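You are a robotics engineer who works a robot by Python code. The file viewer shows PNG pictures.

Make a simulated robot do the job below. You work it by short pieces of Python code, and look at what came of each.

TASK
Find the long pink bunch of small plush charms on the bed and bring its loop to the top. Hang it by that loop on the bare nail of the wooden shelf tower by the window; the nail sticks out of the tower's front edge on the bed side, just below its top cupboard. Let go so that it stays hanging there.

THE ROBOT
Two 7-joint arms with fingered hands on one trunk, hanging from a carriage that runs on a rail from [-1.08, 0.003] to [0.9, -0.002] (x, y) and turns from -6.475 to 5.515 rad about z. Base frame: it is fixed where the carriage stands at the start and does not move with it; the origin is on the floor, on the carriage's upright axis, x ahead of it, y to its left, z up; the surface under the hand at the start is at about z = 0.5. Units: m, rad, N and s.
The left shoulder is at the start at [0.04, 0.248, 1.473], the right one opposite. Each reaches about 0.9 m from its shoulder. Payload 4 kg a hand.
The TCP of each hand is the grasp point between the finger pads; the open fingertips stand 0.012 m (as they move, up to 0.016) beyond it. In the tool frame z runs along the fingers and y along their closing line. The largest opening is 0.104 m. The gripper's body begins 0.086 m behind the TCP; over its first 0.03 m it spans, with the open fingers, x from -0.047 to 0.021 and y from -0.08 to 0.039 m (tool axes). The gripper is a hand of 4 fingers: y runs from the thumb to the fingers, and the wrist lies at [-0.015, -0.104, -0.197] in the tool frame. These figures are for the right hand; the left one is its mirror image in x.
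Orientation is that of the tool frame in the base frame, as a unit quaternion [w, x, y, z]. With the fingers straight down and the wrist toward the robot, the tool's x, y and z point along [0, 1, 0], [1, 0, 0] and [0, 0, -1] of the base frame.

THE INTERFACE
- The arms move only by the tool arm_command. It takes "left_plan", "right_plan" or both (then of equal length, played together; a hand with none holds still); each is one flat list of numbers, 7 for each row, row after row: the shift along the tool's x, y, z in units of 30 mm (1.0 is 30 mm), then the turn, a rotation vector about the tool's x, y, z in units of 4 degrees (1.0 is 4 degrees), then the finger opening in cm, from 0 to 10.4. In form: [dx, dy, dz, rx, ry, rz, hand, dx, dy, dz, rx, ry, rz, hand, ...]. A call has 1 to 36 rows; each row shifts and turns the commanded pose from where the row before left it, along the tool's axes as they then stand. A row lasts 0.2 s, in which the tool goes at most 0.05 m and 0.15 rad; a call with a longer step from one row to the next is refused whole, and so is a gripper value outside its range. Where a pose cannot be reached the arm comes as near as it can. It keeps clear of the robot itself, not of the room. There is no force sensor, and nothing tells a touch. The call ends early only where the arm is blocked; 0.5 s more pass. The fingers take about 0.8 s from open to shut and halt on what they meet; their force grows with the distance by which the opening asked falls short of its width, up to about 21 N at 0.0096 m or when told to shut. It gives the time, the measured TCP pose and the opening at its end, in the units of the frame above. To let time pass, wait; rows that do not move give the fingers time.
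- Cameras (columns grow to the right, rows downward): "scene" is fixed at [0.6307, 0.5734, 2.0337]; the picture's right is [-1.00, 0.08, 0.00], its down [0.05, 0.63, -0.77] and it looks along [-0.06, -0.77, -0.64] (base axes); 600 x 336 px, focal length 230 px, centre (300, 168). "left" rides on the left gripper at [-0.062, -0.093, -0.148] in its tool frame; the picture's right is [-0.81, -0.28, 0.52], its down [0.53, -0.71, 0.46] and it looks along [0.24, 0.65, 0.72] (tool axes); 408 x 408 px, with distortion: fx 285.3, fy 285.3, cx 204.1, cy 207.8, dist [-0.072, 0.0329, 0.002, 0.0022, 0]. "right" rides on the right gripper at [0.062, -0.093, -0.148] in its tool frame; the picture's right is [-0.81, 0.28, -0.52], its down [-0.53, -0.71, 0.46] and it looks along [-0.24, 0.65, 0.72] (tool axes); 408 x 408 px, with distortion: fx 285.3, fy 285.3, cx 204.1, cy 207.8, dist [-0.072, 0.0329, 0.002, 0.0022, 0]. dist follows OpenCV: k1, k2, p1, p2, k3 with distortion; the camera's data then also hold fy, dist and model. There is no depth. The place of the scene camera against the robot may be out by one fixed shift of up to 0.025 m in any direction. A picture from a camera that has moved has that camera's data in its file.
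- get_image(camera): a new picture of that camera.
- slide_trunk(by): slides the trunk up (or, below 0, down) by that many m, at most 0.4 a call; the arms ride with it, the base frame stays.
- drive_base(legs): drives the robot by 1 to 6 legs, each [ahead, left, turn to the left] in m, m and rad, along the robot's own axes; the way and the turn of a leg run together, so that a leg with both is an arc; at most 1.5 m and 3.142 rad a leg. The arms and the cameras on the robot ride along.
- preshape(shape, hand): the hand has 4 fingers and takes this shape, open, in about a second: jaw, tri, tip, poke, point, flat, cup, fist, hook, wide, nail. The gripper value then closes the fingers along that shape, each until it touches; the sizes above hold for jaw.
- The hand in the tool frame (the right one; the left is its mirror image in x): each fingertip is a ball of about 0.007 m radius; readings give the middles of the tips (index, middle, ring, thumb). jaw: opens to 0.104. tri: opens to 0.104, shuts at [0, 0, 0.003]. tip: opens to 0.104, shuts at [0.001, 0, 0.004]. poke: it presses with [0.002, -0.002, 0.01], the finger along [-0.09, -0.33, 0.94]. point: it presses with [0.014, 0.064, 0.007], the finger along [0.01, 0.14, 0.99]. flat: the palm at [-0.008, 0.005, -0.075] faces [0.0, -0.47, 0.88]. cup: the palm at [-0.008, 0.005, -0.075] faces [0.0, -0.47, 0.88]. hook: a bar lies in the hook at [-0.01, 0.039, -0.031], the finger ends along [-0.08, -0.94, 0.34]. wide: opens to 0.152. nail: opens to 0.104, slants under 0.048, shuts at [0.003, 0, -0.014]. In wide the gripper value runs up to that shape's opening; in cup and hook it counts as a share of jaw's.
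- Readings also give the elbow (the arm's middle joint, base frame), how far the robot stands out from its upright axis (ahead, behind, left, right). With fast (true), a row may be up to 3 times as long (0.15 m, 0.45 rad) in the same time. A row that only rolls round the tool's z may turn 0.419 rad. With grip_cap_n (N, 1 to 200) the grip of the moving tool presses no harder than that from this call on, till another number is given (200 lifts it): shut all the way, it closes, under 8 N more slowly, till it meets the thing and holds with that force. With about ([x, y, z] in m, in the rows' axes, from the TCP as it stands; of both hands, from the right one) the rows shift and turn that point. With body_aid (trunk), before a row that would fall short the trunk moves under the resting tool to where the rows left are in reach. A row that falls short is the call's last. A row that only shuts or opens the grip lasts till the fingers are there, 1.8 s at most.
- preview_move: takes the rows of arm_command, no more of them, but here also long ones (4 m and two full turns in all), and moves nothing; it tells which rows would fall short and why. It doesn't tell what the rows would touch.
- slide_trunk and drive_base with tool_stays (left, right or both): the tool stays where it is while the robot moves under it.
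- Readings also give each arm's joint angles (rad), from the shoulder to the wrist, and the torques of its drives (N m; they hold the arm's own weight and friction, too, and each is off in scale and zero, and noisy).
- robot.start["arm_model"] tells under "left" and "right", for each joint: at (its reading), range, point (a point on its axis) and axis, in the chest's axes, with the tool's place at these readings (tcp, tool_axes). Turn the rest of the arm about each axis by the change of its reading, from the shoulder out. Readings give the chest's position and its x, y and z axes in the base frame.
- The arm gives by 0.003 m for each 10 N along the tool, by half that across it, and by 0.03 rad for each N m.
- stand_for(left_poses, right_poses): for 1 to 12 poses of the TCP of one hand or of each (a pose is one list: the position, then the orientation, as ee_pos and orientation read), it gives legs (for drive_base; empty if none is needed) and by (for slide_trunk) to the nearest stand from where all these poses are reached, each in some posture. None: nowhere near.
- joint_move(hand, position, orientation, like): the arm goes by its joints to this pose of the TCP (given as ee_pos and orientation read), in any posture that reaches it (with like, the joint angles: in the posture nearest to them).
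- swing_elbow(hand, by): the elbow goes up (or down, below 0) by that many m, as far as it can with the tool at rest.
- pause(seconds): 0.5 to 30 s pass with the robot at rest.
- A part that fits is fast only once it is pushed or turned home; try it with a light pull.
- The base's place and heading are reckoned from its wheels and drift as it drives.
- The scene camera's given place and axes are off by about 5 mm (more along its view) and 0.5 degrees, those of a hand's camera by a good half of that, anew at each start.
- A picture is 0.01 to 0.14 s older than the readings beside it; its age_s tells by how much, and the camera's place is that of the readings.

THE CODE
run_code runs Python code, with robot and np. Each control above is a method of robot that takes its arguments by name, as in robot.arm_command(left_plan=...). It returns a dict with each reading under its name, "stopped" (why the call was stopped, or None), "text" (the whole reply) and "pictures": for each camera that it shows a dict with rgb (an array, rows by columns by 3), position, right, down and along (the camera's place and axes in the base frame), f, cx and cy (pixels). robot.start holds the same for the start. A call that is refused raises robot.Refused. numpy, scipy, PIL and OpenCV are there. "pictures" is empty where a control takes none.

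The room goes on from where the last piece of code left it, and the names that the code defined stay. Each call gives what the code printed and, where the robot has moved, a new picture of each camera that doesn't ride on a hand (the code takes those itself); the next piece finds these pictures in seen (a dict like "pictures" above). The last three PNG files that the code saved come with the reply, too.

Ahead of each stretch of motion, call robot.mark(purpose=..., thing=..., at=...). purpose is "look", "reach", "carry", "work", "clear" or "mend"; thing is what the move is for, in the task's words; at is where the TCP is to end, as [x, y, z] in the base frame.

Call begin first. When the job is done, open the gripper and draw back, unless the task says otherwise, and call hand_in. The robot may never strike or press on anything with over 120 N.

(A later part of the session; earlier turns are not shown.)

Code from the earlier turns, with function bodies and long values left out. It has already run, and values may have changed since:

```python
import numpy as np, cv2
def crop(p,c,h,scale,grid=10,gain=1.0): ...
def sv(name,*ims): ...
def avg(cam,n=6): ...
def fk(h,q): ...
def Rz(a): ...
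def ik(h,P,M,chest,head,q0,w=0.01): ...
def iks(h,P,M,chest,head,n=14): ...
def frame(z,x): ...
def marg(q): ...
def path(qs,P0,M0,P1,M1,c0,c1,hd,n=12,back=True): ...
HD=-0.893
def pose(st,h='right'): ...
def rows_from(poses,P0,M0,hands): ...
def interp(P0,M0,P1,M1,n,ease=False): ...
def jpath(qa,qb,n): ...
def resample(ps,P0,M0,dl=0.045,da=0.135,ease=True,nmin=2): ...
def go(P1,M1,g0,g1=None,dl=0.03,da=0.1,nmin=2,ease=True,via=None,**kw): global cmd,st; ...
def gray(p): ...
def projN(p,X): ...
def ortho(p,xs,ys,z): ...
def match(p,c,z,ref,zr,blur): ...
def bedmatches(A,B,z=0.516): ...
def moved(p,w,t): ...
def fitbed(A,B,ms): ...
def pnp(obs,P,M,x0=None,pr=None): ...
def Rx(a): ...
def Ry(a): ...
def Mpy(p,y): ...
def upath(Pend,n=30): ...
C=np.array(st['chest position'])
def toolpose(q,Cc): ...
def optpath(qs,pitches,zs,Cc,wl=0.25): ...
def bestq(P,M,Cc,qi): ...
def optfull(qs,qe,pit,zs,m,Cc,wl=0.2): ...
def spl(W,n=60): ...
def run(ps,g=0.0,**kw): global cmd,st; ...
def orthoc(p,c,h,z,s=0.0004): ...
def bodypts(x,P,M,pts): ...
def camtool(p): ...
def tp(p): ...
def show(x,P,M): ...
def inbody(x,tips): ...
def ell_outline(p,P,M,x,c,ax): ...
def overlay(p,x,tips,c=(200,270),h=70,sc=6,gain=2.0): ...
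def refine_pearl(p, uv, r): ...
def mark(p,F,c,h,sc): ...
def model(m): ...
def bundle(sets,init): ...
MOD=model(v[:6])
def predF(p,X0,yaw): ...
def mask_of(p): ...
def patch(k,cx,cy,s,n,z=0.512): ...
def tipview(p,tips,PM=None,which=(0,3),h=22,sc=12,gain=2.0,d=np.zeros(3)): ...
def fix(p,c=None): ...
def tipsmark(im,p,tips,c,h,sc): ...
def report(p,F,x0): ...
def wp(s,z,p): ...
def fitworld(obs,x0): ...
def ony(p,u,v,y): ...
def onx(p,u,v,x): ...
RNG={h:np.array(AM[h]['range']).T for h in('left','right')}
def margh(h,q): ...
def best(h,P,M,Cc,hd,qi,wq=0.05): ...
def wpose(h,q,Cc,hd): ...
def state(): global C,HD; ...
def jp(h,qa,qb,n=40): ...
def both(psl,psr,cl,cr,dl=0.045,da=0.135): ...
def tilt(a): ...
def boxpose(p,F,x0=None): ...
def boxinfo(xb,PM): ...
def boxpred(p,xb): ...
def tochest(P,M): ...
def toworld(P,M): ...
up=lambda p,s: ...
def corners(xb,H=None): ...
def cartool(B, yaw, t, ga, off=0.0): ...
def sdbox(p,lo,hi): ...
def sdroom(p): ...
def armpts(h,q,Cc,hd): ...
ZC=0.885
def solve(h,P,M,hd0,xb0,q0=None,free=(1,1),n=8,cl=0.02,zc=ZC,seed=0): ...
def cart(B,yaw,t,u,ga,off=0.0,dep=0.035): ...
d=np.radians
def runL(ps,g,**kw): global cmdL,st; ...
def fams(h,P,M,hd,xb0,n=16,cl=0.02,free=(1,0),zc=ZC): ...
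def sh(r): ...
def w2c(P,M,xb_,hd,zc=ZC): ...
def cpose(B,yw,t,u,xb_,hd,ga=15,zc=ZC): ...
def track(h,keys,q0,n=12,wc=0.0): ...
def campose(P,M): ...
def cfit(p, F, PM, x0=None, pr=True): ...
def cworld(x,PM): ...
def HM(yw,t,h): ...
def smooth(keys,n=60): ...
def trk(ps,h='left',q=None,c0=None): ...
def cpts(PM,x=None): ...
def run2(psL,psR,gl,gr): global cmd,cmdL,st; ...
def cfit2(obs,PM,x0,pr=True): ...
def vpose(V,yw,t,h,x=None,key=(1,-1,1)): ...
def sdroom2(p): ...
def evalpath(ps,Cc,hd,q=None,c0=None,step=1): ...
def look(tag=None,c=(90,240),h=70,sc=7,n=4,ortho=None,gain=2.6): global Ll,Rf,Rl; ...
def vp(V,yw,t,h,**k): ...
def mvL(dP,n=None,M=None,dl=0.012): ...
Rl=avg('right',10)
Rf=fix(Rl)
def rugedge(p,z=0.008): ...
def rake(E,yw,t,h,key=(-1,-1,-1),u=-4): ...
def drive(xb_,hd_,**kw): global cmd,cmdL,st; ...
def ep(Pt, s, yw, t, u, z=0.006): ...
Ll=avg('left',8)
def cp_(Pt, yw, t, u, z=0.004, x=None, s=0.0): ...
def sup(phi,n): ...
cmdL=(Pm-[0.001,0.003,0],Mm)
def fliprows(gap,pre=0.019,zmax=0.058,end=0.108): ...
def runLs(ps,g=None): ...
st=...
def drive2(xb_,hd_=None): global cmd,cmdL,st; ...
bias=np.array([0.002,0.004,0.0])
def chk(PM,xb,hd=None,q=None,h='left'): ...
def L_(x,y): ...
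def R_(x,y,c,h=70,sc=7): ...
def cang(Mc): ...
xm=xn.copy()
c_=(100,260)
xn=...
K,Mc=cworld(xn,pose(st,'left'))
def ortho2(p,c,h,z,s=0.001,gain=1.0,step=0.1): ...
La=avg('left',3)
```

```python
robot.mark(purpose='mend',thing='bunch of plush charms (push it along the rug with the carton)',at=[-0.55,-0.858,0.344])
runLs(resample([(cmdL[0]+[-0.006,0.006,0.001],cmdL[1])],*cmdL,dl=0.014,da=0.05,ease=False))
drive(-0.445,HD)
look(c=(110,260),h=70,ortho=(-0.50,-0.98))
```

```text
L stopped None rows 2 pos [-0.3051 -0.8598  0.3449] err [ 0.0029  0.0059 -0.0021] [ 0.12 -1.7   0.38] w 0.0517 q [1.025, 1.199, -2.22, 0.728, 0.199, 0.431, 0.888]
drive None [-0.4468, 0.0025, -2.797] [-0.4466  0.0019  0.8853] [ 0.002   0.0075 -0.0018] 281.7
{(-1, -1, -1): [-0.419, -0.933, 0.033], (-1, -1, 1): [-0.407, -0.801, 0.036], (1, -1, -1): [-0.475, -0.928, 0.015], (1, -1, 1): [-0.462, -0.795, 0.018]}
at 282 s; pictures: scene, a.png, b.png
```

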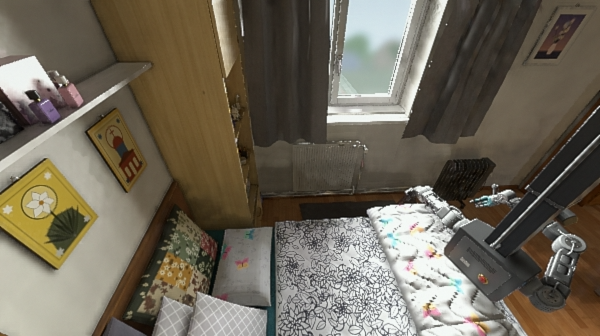

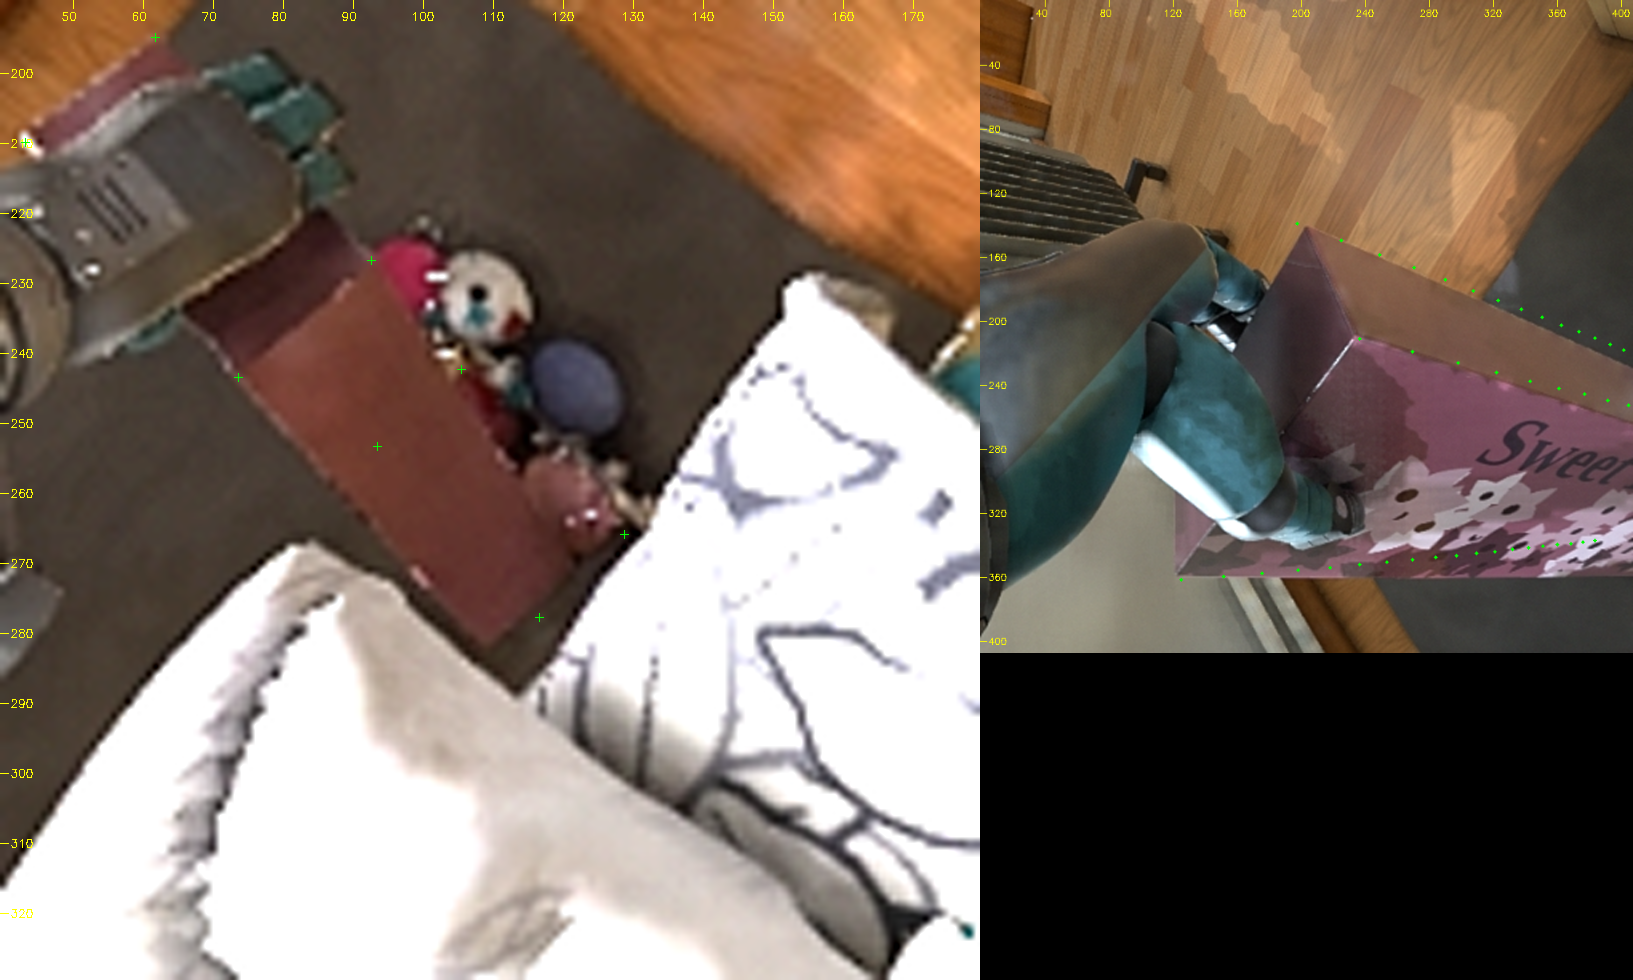

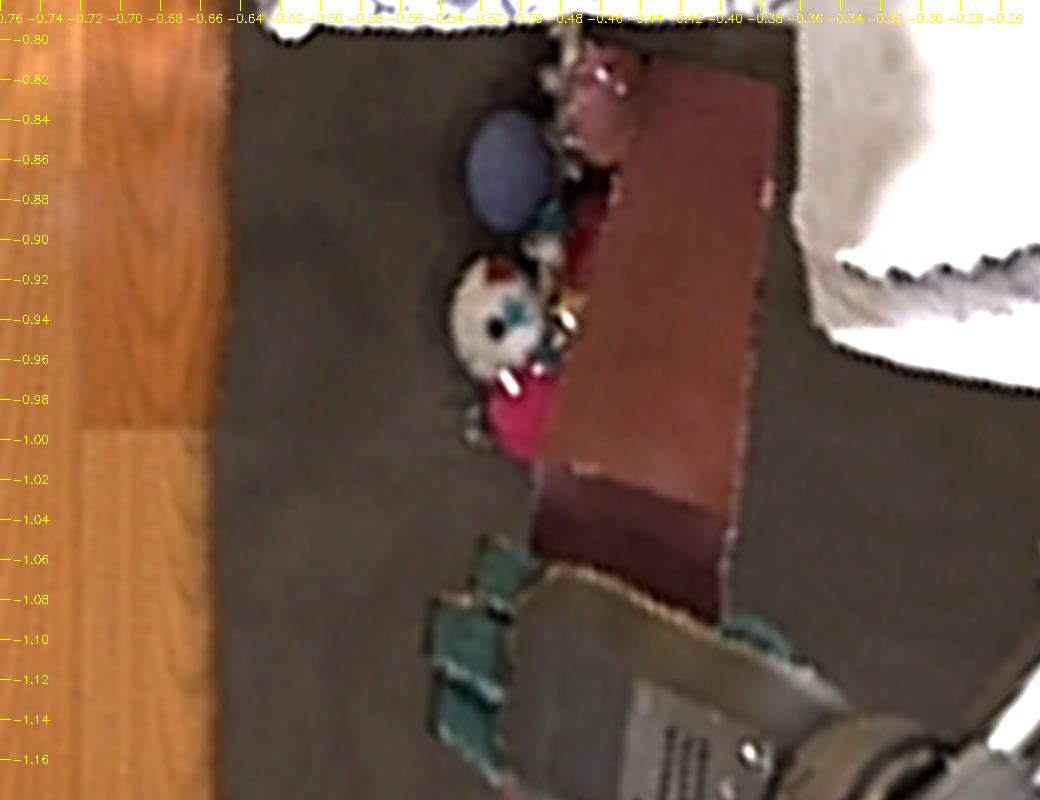

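```python
c_=(110,260)
xn=cfit2([(Ll,{(1,1,1):L_(1306,227),(-1,1,1):L_(1355,337),(-1,1,-1):L_(1176,574)},1),(Rf,{(-1,1,1):R_(237,378,c_),(-1,-1,1):R_(487,647,c_),(1,-1,1):R_(578,565,c_)},1)],pose(st,'left'),xm)
K,Mc=cworld(xn,pose(st,'left'));print({k:v.round(3).tolist() for k,v in K.items() if k[1]==-1},cang(Mc))
print(RNG['right'],RNG['left'],ZC)
def Mpick(psi,tx=0,ty=0):
    x=np.array([np.cos(d(psi)),np.sin(d(psi)),0]);z=np.array([0,0,-1.]);return np.c_[x,np.cross(z,x),z]@Rx(d(tx))@Ry(d(ty))
for psi in(0,45,80):
  for yp in(-0.55,-0.48,-0.40,-0.30):
    r=solve('right',np.array([-1.0,yp,0.014]),Mpick(psi),-0.5,-0.9,n=5,seed=1)
    print(psi,yp,sh(r),'hd',r['hd'])
```

```text
depth 0.0315 off -0.0045 ga 26.1 rx 6.3 rz -3.6 y -0.0002 res [ 0.3 -0.   0.1  0.1 -0.5  0.1  0.5 -0.8  0.5  0.2  0.3  0.3]
{(-1, -1, -1): [-0.396, -0.942, 0.044], (-1, -1, 1): [-0.382, -0.809, 0.045], (1, -1, -1): [-0.45, -0.936, 0.022], (1, -1, 1): [-0.436, -0.803, 0.023]} [173.8  22.2  -0.7]
[[-1.1519 -0.4014 -2.5656  0.0349 -2.8623 -2.0071 -3.002 ]
 [ 2.9671  2.5656  2.5656  2.5133  2.8623  2.0071  3.002 ]] [[-1.1519 -0.4014 -2.5656  0.0349 -2.8623 -2.0071 -3.002 ]
 [ 2.9671  2.5656  2.5656  2.5133  2.8623  2.0071  3.002 ]] 0.885
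0 -0.55 e2.21 cl0.227 mg0.17 xb-1.01 q[-0.02, 0.36, -0.93, 0.2, 2.51, 0.43, -0.17] W[-1.01, -0.44, 0.23] hd -0.16
0 -0.48 e0.64 cl0.228 mg0.20 xb-1.01 q[-0.04, 0.28, -0.96, 0.24, 2.51, 0.55, -0.15] W[-1.01, -0.38, 0.22] hd -0.16
0 -0.4 e0.01 cl0.228 mg0.34 xb-0.95 q[-0.05, 0.25, -1.17, 0.38, 2.51, 0.71, -0.19] W[-1.01, -0.3, 0.21] hd -0.4
0 -0.3 e0.00 cl0.228 mg0.35 xb-0.91 q[-0.26, -0.05, 0.06, 0.38, 1.17, 0.62, -0.22] W[-1.01, -0.2, 0.21] hd -0.5
45 -0.55 e3.36 cl0.266 mg0.16 xb-1.08 q[-0.03, 0.39, -0.59, 0.2, 0.96, 0.38, 0.34] W[-1.08, -0.48, 0.24] hd -0.16
45 -0.48 e1.44 cl0.267 mg0.18 xb-1.08 q[-0.06, 0.28, -0.4, 0.21, 0.91, 0.42, 0.18] W[-1.08, -0.41, 0.23] hd -0.16
45 -0.4 e0.16 cl0.267 mg0.27 xb-1.08 q[-0.14, 0.13, -0.05, 0.31, 0.68, 0.44, -0.01] W[-1.08, -0.34, 0.21] hd -0.19
45 -0.3 e0.00 cl0.267 mg0.35 xb-0.95 q[-0.26, -0.0, 0.18, 0.38, 0.05, 0.51, 0.06] W[-1.08, -0.24, 0.21] hd -0.51
80 -0.55 e5.25 cl0.250 mg0.16 xb-1.10 q[0.0, 0.48, -0.92, 0.19, 0.51, 0.54, 0.55] W[-1.1, -0.52, 0.26] hd -0.16
80 -0.48 e2.94 cl0.251 mg0.16 xb-1.10 q[-0.01, 0.4, -0.91, 0.2, 0.61, 0.54, 0.42] W[-1.1, -0.46, 0.24] hd -0.16
80 -0.4 e0.99 cl0.252 mg0.19 xb-1.10 q[-0.06, 0.27, -0.59, 0.22, 0.4, 0.53, 0.28] W[-1.1, -0.39, 0.22] hd -0.16
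80 -0.3 e0.01 cl0.253 mg0.34 xb-1.04 q[-0.17, 0.11, -0.17, 0.38, -0.19, 0.46, 0.18] W[-1.1, -0.3, 0.21] hd -0.4
at 282 s; pictures: none, as the robot has not moved
```

```python
xm=xn.copy()
robot.mark(purpose='mend',thing='bunch of plush charms (push it off the rug with the carton)',at=[-0.79,-0.852,0.343])
runLs(resample([(cmdL[0]+[-0.006,0.006,0.0],cmdL[1])],*cmdL,dl=0.014,da=0.05,ease=False))
drive(-0.685,HD)
look(c=(120,260),h=70,ortho=(-0.74,-0.88),gain=1.6)
```

```text
L stopped None rows 2 pos [-0.5482 -0.8535  0.3449] err [ 0.0025  0.0062 -0.0031] [ 0.12 -1.51  0.41] w 0.05 q [1.056, 1.213, -2.234, 0.775, 0.175, 0.4, 0.902]
drive None [-0.6877, 0.0063, -2.803] [-0.6854  0.0004  0.8852] [ 0.0019  0.0086 -0.003 ] 285.1
{(-1, -1, -1): [-0.667, -0.928, 0.031], (-1, -1, 1): [-0.655, -0.795, 0.033], (1, -1, -1): [-0.722, -0.922, 0.013], (1, -1, 1): [-0.71, -0.79, 0.016]}
at 286 s; pictures: scene, a.png, b.png
```

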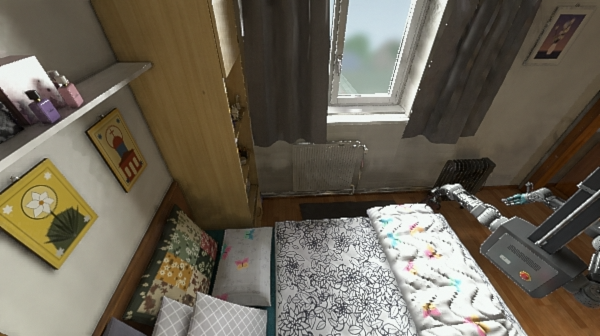

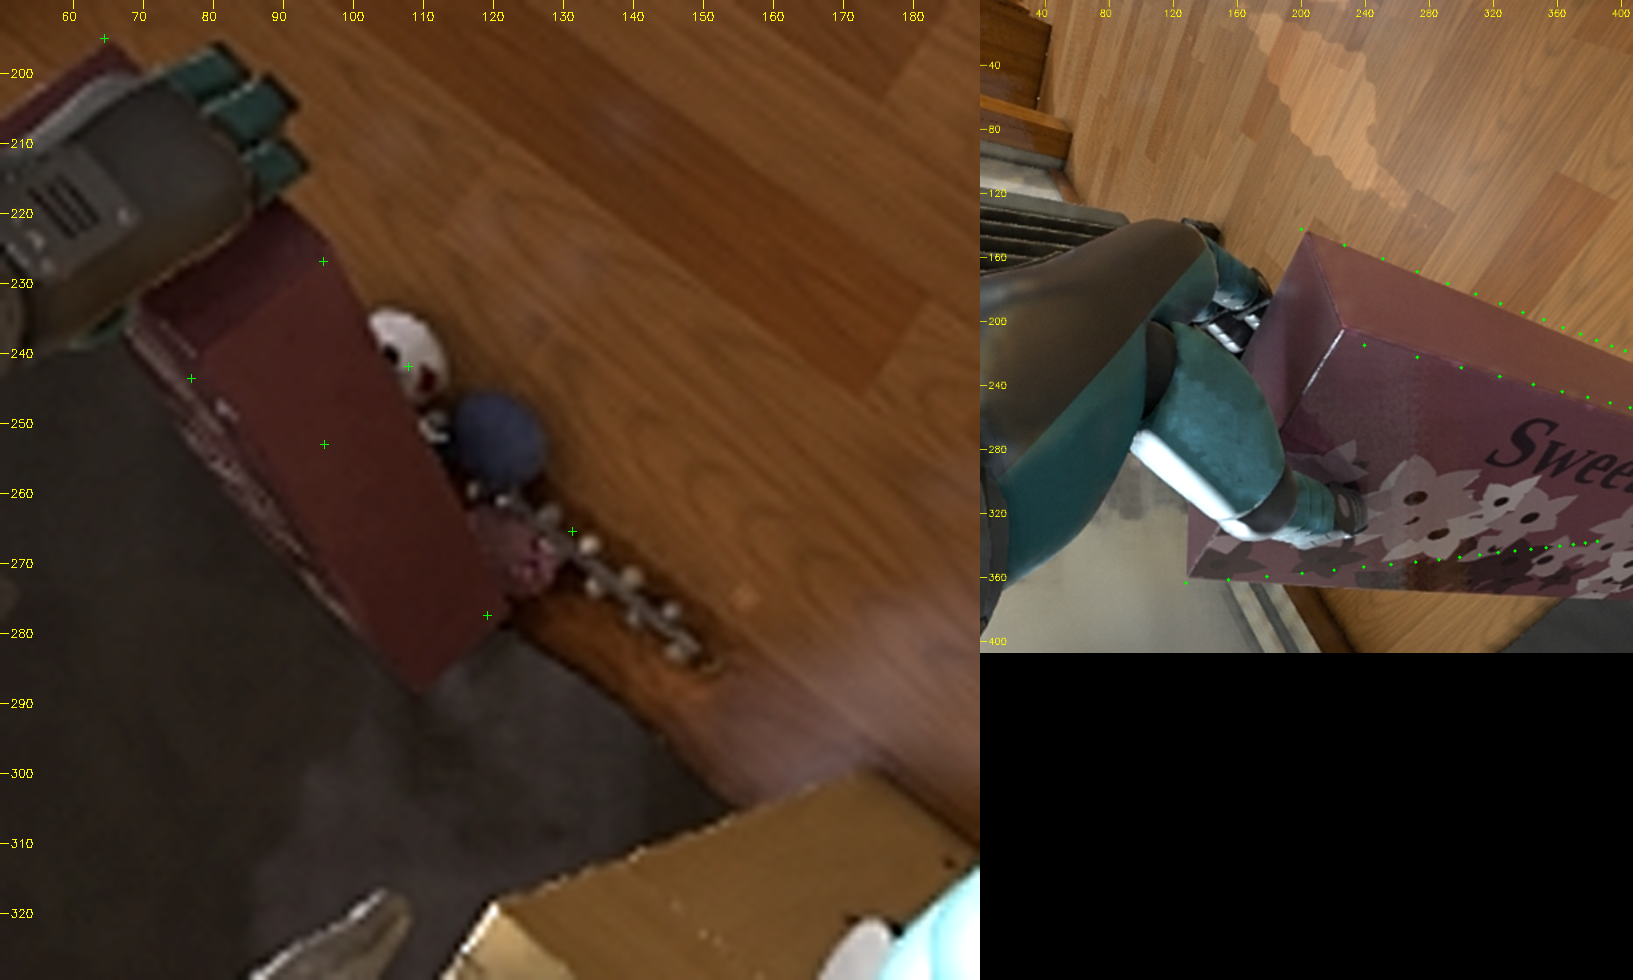

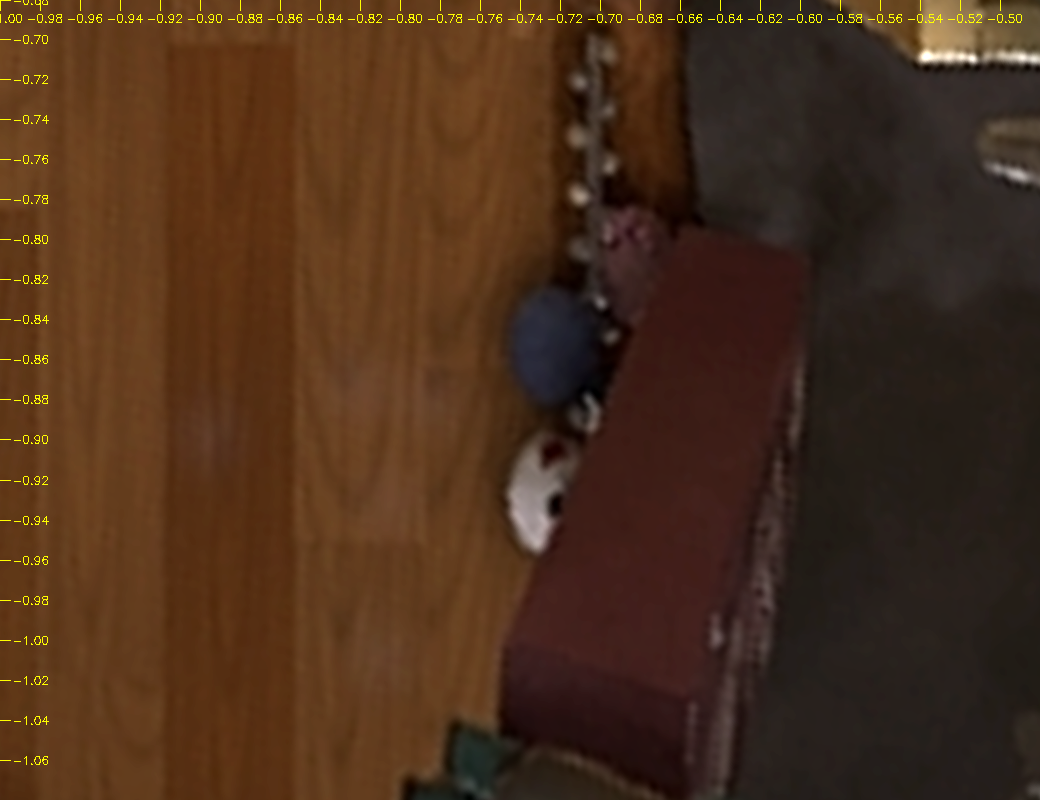

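```python
c_=(120,260)
xn=cfit2([(Ll,{(1,1,1):L_(1309,233),(-1,1,1):L_(1344,327),(-1,1,-1):L_(1188,576)},1),(Rf,{(-1,1,1):R_(199,360,c_),(-1,-1,1):R_(422,693,c_),(1,-1,1):R_(508,622,c_),(1,1,1):R_(330,252,c_)},1)],pose(st,'left'),xm)
K,Mc=cworld(xn,pose(st,'left'));print({k:v.round(3).tolist() for k,v in K.items() if k[1]==-1},cang(Mc))
Rl=avg('right',8);Rf=fix(Rl)
sv('a.png',crop(Rl,(122,262),36,14,grid=10,gain=3.0))
print(st['left_width'],MOD.keys())
```

```text
depth 0.0294 off -0.0044 ga 29.0 rx 10.8 rz -6.0 y -0.0010 res [-0.4 -0.3  0.3  0.5 -0.3  0.1  0.6 -0.1 -0.2  1.2  0.3 -0.6  1.4 -0.2]
{(-1, -1, -1): [-0.615, -0.922, 0.051], (-1, -1, 1): [-0.608, -0.789, 0.056], (1, -1, -1): [-0.667, -0.918, 0.025], (1, -1, 1): [-0.66, -0.786, 0.03]} [175.9  26.5  -2.3]
0.0513 dict_keys(['apex', 'e1', 'e2', 'b1', 'b2', 'b3', 'b4', 'b5', 'b6', 'stem', 'pink', 'blue', 'red', 'white', 'mag'])
at 286 s; pictures: a.png
```

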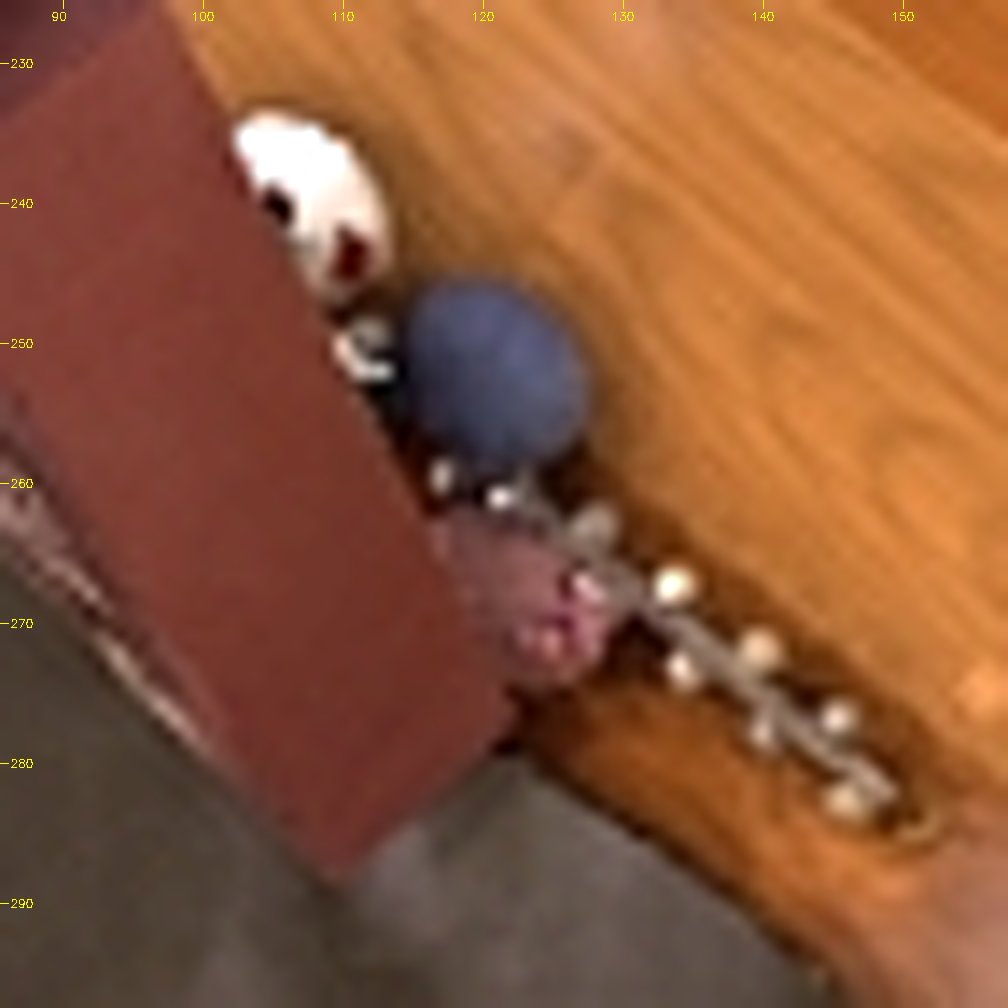

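```python
xg=xn.copy();xg[3]=d(6);xg[2]=d(27.5);xg[4]=d(-4)
robot.mark(purpose='mend',thing='carton (unload it and lower its edge behind the bunch)',at=[-0.705,-0.84,0.355])
k1=cp_((-0.655,-0.852),176,12,-2,0.019,xg,0.0665)
print(k1[0],cmdL[0])
ps=resample(smooth([cmdL,k1]),*cmdL,dl=0.018,da=0.05);o=evalpath(ps,C,HD,step=3)
runLs(ps)
look(c=(120,260),h=70,ortho=(-0.74,-0.88),gain=2.0)
```

```text
[-0.6986 -0.8606  0.3601] [-0.7899 -0.8611  0.3479]
 q [ 0.99  1.22 -2.15  0.74  0.22  0.44  0.84] e0.00 arm cl 0.103(pt9) carton cl 0.170 W [-0.72 -0.8   0.55] E [-0.64 -0.56  0.8 ]
 q [ 0.86  1.31 -2.03  0.78  0.38  0.49  0.66] e0.00 arm cl 0.091(pt9) carton cl 0.165 W [-0.66 -0.8   0.55] E [-0.61 -0.56  0.8 ]
 q [ 0.72  1.37 -1.96  0.79  0.58  0.59  0.5 ] e0.00 arm cl 0.087(pt4) carton cl 0.161 W [-0.61 -0.8   0.55] E [-0.58 -0.56  0.81]
L stopped None rows 8 pos [-0.7002 -0.8518  0.3599] err [-0.0016  0.0088 -0.0002] [ 0.06 -1.3   0.29] w 0.0507 q [0.759, 1.424, -1.96, 0.883, 0.546, 0.539, 0.499]
{(-1, -1, -1): [-0.622, -0.918, 0.03], (-1, -1, 1): [-0.615, -0.785, 0.034], (1, -1, -1): [-0.68, -0.915, 0.021], (1, -1, 1): [-0.672, -0.782, 0.024]}
at 288 s; pictures: scene, a.png, b.png
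```

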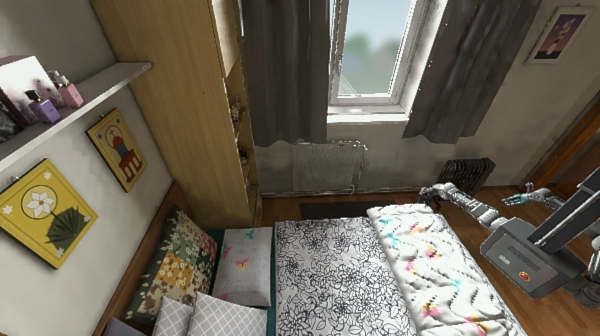

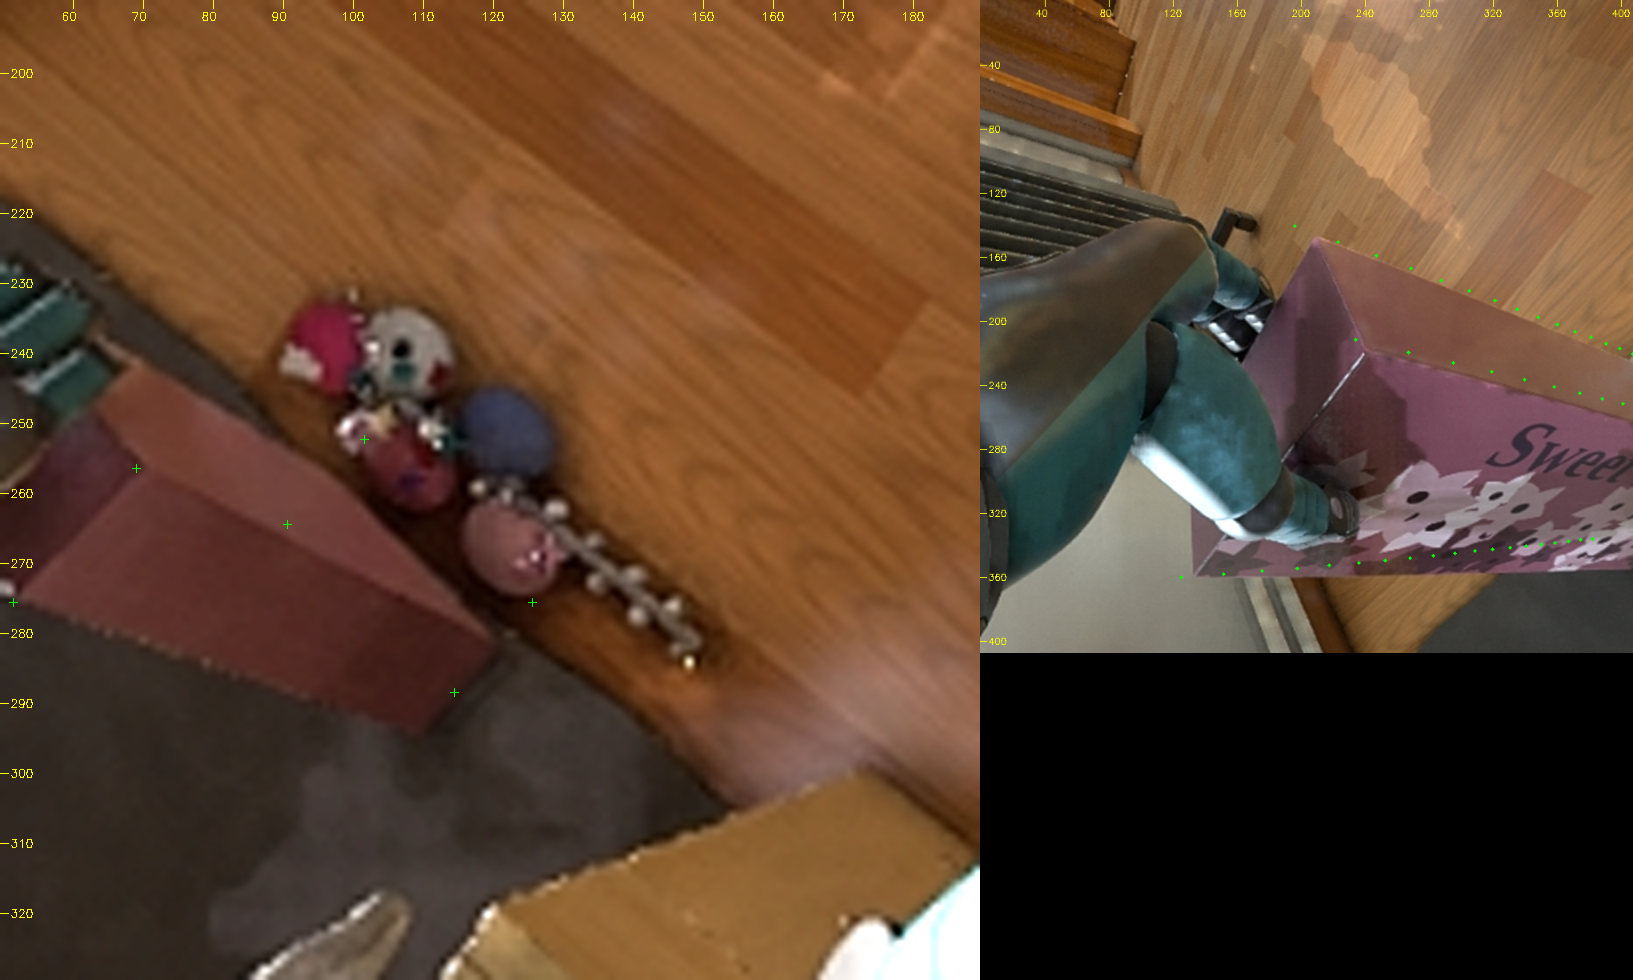

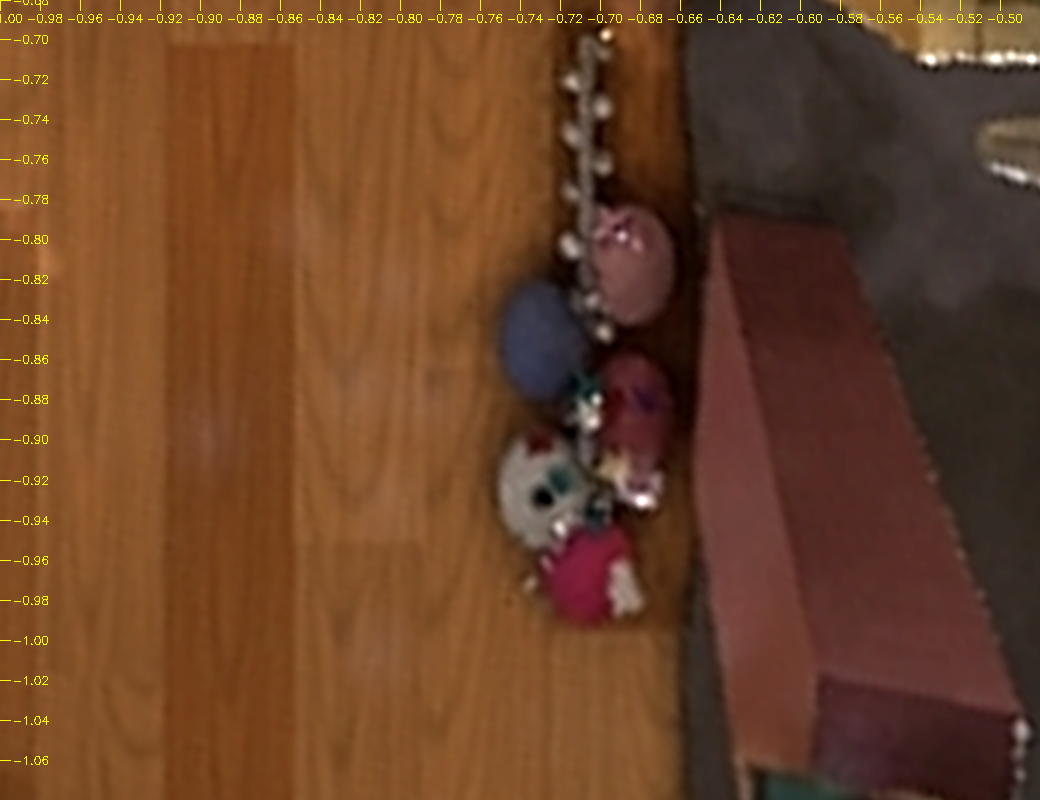

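```python
c_=(120,260)
xn=cfit2([(Ll,{(1,1,1):L_(1317,237),(-1,1,1):L_(1366,352),(-1,1,-1):L_(1195,575)},1),(Rf,{(-1,1,1):R_(18,596,c_),(-1,-1,1):R_(416,736,c_),(1,-1,1):R_(497,650,c_),(1,1,1):R_(147,470,c_),(1,-1,-1):R_(326,481,c_)},1)],pose(st,'left'),xg)
K,Mc=cworld(xn,pose(st,'left'));print({k:v.round(3).tolist() for k,v in K.items() if k[1]==-1},cang(Mc))
print(bias,pose(st,'left')[0]-cmdL[0],st['robot x, y, heading'],C,HD)
```

```text
depth 0.0247 off -0.0055 ga 27.1 rx 6.5 rz -3.2 y 0.0006 res [-0.   1.4  0.4 -0.6 -1.1 -0.3  0.   0.6  0.1  0.4  0.4  0.1  0.2  0.2
  1.4  0.5]
{(-1, -1, -1): [-0.594, -0.921, 0.03], (-1, -1, 1): [-0.585, -0.788, 0.034], (1, -1, -1): [-0.651, -0.916, 0.016], (1, -1, 1): [-0.641, -0.783, 0.02]} [175.5  13.7  -2. ]
[0.002 0.004 0.   ] [-0.0016  0.0088 -0.0002] [-0.6879, 0.0063, -2.803] [-0.6864  0.0022  0.88  ] -2.79732423827389
at 288 s; pictures: none, as the robot has not moved
```

```python
bias=np.array([0.0,0.0085,-0.0005])
xc=xn.copy();xl=xn.copy();xl[3]+=d(2.3)
robot.mark(purpose='mend',thing='bunch of plush charms (push it over the floor with the carton)',at=[-0.83,-0.848,0.347])
ks=[cmdL,cp_((-0.662,-0.862),177,13.7,-1,0.0135,xc,0.08),cp_((-0.675,-0.861),177,15,-1,0.011,xl,0.08),cp_((-0.695,-0.860),177,15.5,-1,0.008,xl,0.08)]
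print([k[0] for k in ks])
ps=resample(smooth(ks),*cmdL,dl=0.014,da=0.05)
if runLs(ps):
    drive(-0.75,HD)
    look(c=(120,260),h=70,ortho=(-0.80,-0.84),gain=2.0)
```

```text
[array([-0.6986, -0.8606,  0.3601]), array([-0.7152, -0.8547,  0.3568]), array([-0.7359, -0.8533,  0.353 ]), array([-0.7589, -0.8521,  0.3495])]
L stopped None rows 7 pos [-0.7585 -0.8414  0.347 ] err [ 0.0004  0.0107 -0.0025] [ 0.13 -1.67  0.24] w 0.0503 q [0.855, 1.367, -1.955, 0.934, 0.415, 0.37, 0.62]
drive None [-0.75, 0.0025, -2.791] [-0.7471  0.0022  0.8794] [-0.0016  0.0099 -0.0007] 292.2
{(-1, -1, -1): [-0.707, -0.911, 0.019], (-1, -1, 1): [-0.703, -0.777, 0.022], (1, -1, -1): [-0.764, -0.908, 0.005], (1, -1, 1): [-0.759, -0.775, 0.008]}
at 292 s; pictures: scene, a.png, b.png
```

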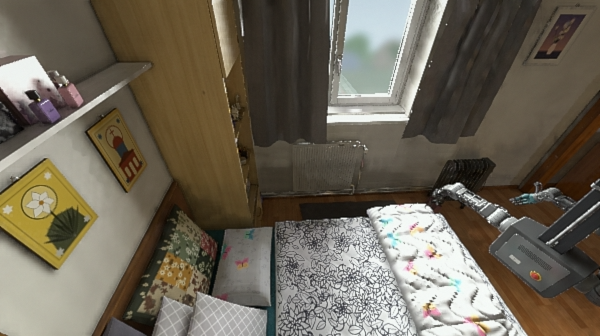

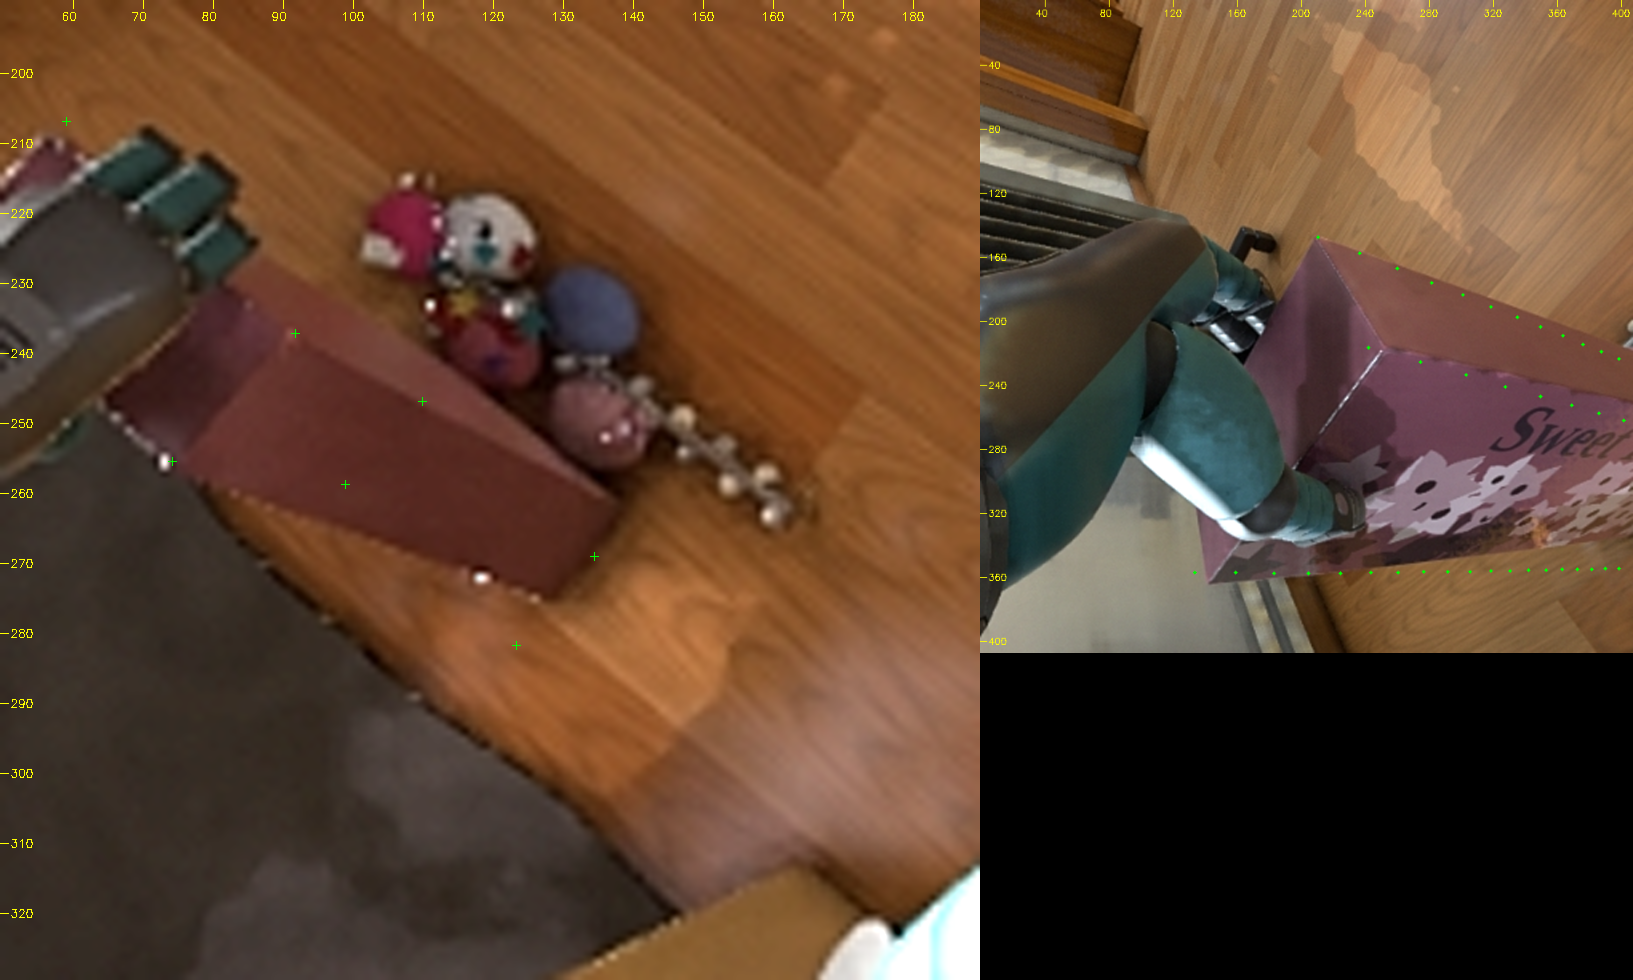

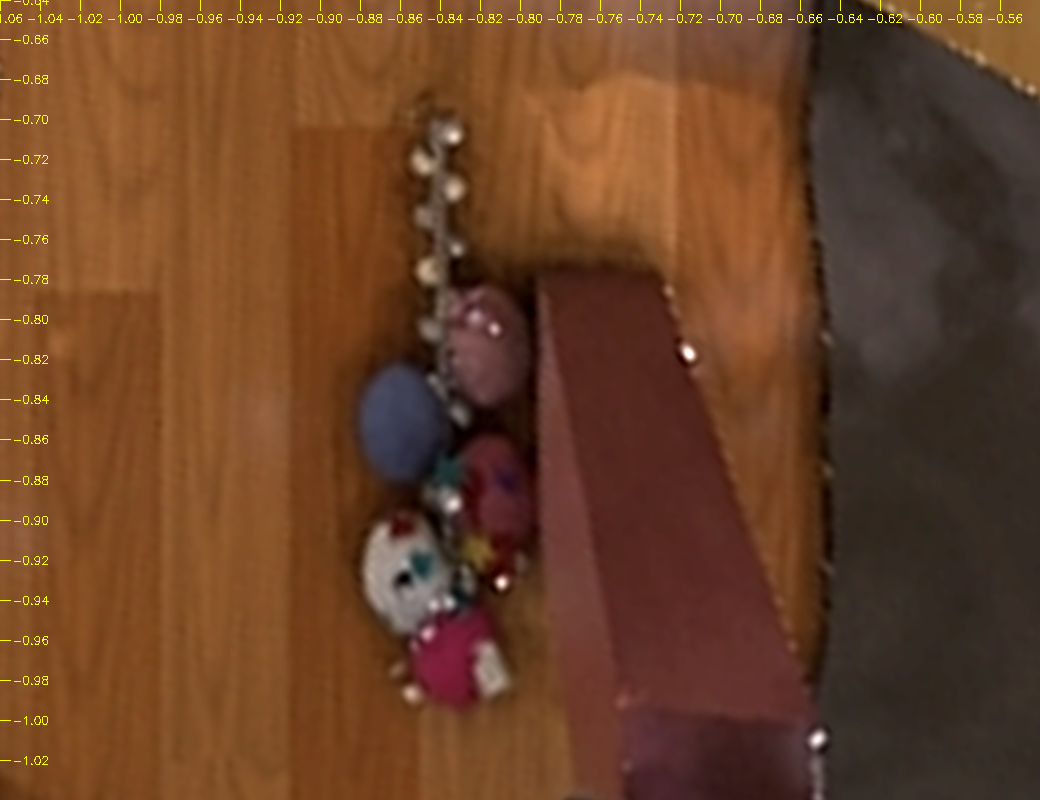

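```python
c_=(120,260)
xn=cfit2([(Ll,{(1,1,1):L_(1319,239),(-1,1,1):L_(1383,348),(-1,1,-1):L_(1209,583)},1),(Rf,{(-1,1,1):R_(181,470,c_),(-1,-1,1):R_(552,602,c_),(1,-1,1):R_(622,505,c_),(1,1,1):R_(291,336,c_)},1)],pose(st,'left'),xg)
K,Mc=cworld(xn,pose(st,'left'));print({k:v.round(3).tolist() for k,v in K.items() if k[1]==-1},cang(Mc),st['left_width'])
print([k for k in st if 'left' in k]);print(st['left_fingertips'] if 'left_fingertips' in st else '')
sv('a.png',crop(Ll,(190,260),120,4,grid=20,gain=1.8))
```

```text
depth 0.0221 off -0.0057 ga 26.7 rx 2.3 rz -5.3 y 0.0010 res [-0.7  0.7  1.  -0.1 -0.9 -0.3  0.1 -0.6  0.5  0.3  0.8  1.1  0.5 -0.6]
{(-1, -1, -1): [-0.728, -0.91, 0.01], (-1, -1, 1): [-0.729, -0.777, 0.012], (1, -1, -1): [-0.786, -0.91, 0.0], (1, -1, 1): [-0.786, -0.777, 0.002]} [180.    9.8  -0.8] 0.049
['left_ee_pos', 'left_orientation', 'left_width', 'left_shape', 'left_fingertips', 'left_joint angles', 'left_joint torques', 'left_elbow', 'trunk travel left (down, up)']
[[-0.0061, 0.0328, 0.0039], [0.0111, 0.0319, 0.0037], [0.0277, 0.031, -0.0004], [-0.0024, -0.0367, 0.003]]
at 292 s; pictures: a.png
```

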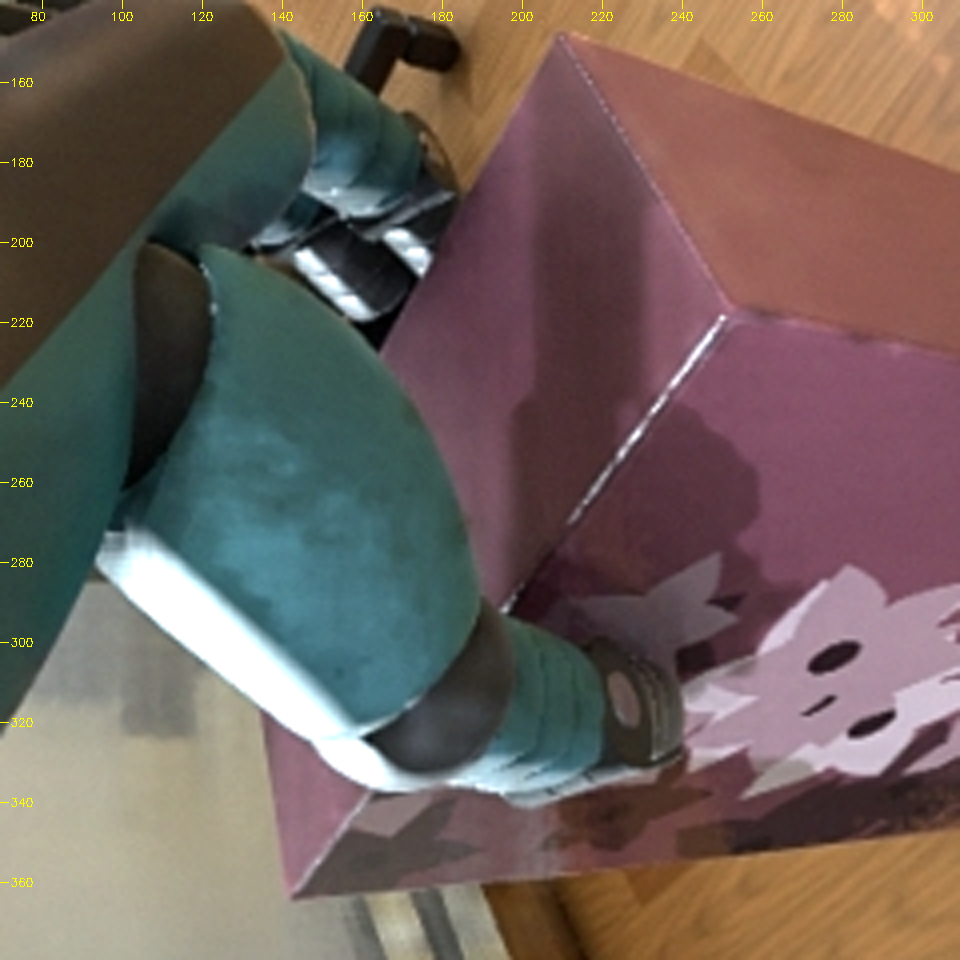

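```python
robot.mark(purpose='mend',thing='carton (stand it on the floor and grip it deeper)',at=[-0.757,-0.84,0.335])
bias=pose(st,'left')[0]-cmdL[0];print(bias)
E=(-0.786,-0.8435)
xu=xn.copy();xu[3]+=d(0.7)
k1=cp_(E,180,0,0,-0.001,xu,0.0665);print(k1[0],chk(k1,-0.75,q=st['left_joint angles']))
x2=np.array([0.037,-0.003,d(23),d(-1),d(-3),-0.001])
k2=cp_(E,180,0,0,0.0,x2,0.0665);print(k2[0],chk(k2,-0.75,q=st['left_joint angles']))
ps=resample(smooth([cmdL,k1]),*cmdL,dl=0.018,da=0.05)
print(robot.preview_move(left_plan=rows_from(ps+[k2],*cmdL,4.0))['text'][:60])
if runLs(ps):
    look(c=(120,260),h=70,gain=2.0)
    K,Mc=cworld(xu,pose(st,'left'));print({k:v.round(3).tolist() for k,v in K.items() if k[1]==-1},cang(Mc))
```

```text
[-0.0016  0.0099 -0.0007]
[-0.7562 -0.8477  0.347 ] e0.00 cl0.071(9) mg0.72 q[0.53, 1.35, -1.85, 0.78, 0.94, 0.72, 0.27] W[-0.64, -0.78, 0.52]
[-0.7542 -0.8504  0.3331] e0.00 cl0.076(9) mg0.67 q[0.55, 1.31, -1.86, 0.71, 0.78, 0.67, 0.46] W[-0.65, -0.79, 0.52]
every row is in reach
left fingertips at the last pose, as n
L stopped None rows 6 pos [-0.7582 -0.8353  0.3487] err [-0.002   0.0124  0.0017] [ 0.15 -0.71  0.16] w 0.0494 q [0.517, 1.401, -1.806, 0.881, 0.934, 0.665, 0.222]
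{(-1, -1, -1): [-0.706, -0.907, 0.007], (-1, -1, 1): [-0.701, -0.773, 0.008], (1, -1, -1): [-0.764, -0.905, 0.002], (1, -1, 1): [-0.759, -0.771, 0.003]}
{(-1, -1, -1): [-0.724, -0.907, 0.002], (-1, -1, 1): [-0.724, -0.773, 0.002], (1, -1, -1): [-0.782, -0.907, 0.001], (1, -1, 1): [-0.782, -0.773, 0.001]} [180.2   0.7  -0.2]
at 294 s; pictures: scene, a.png
```

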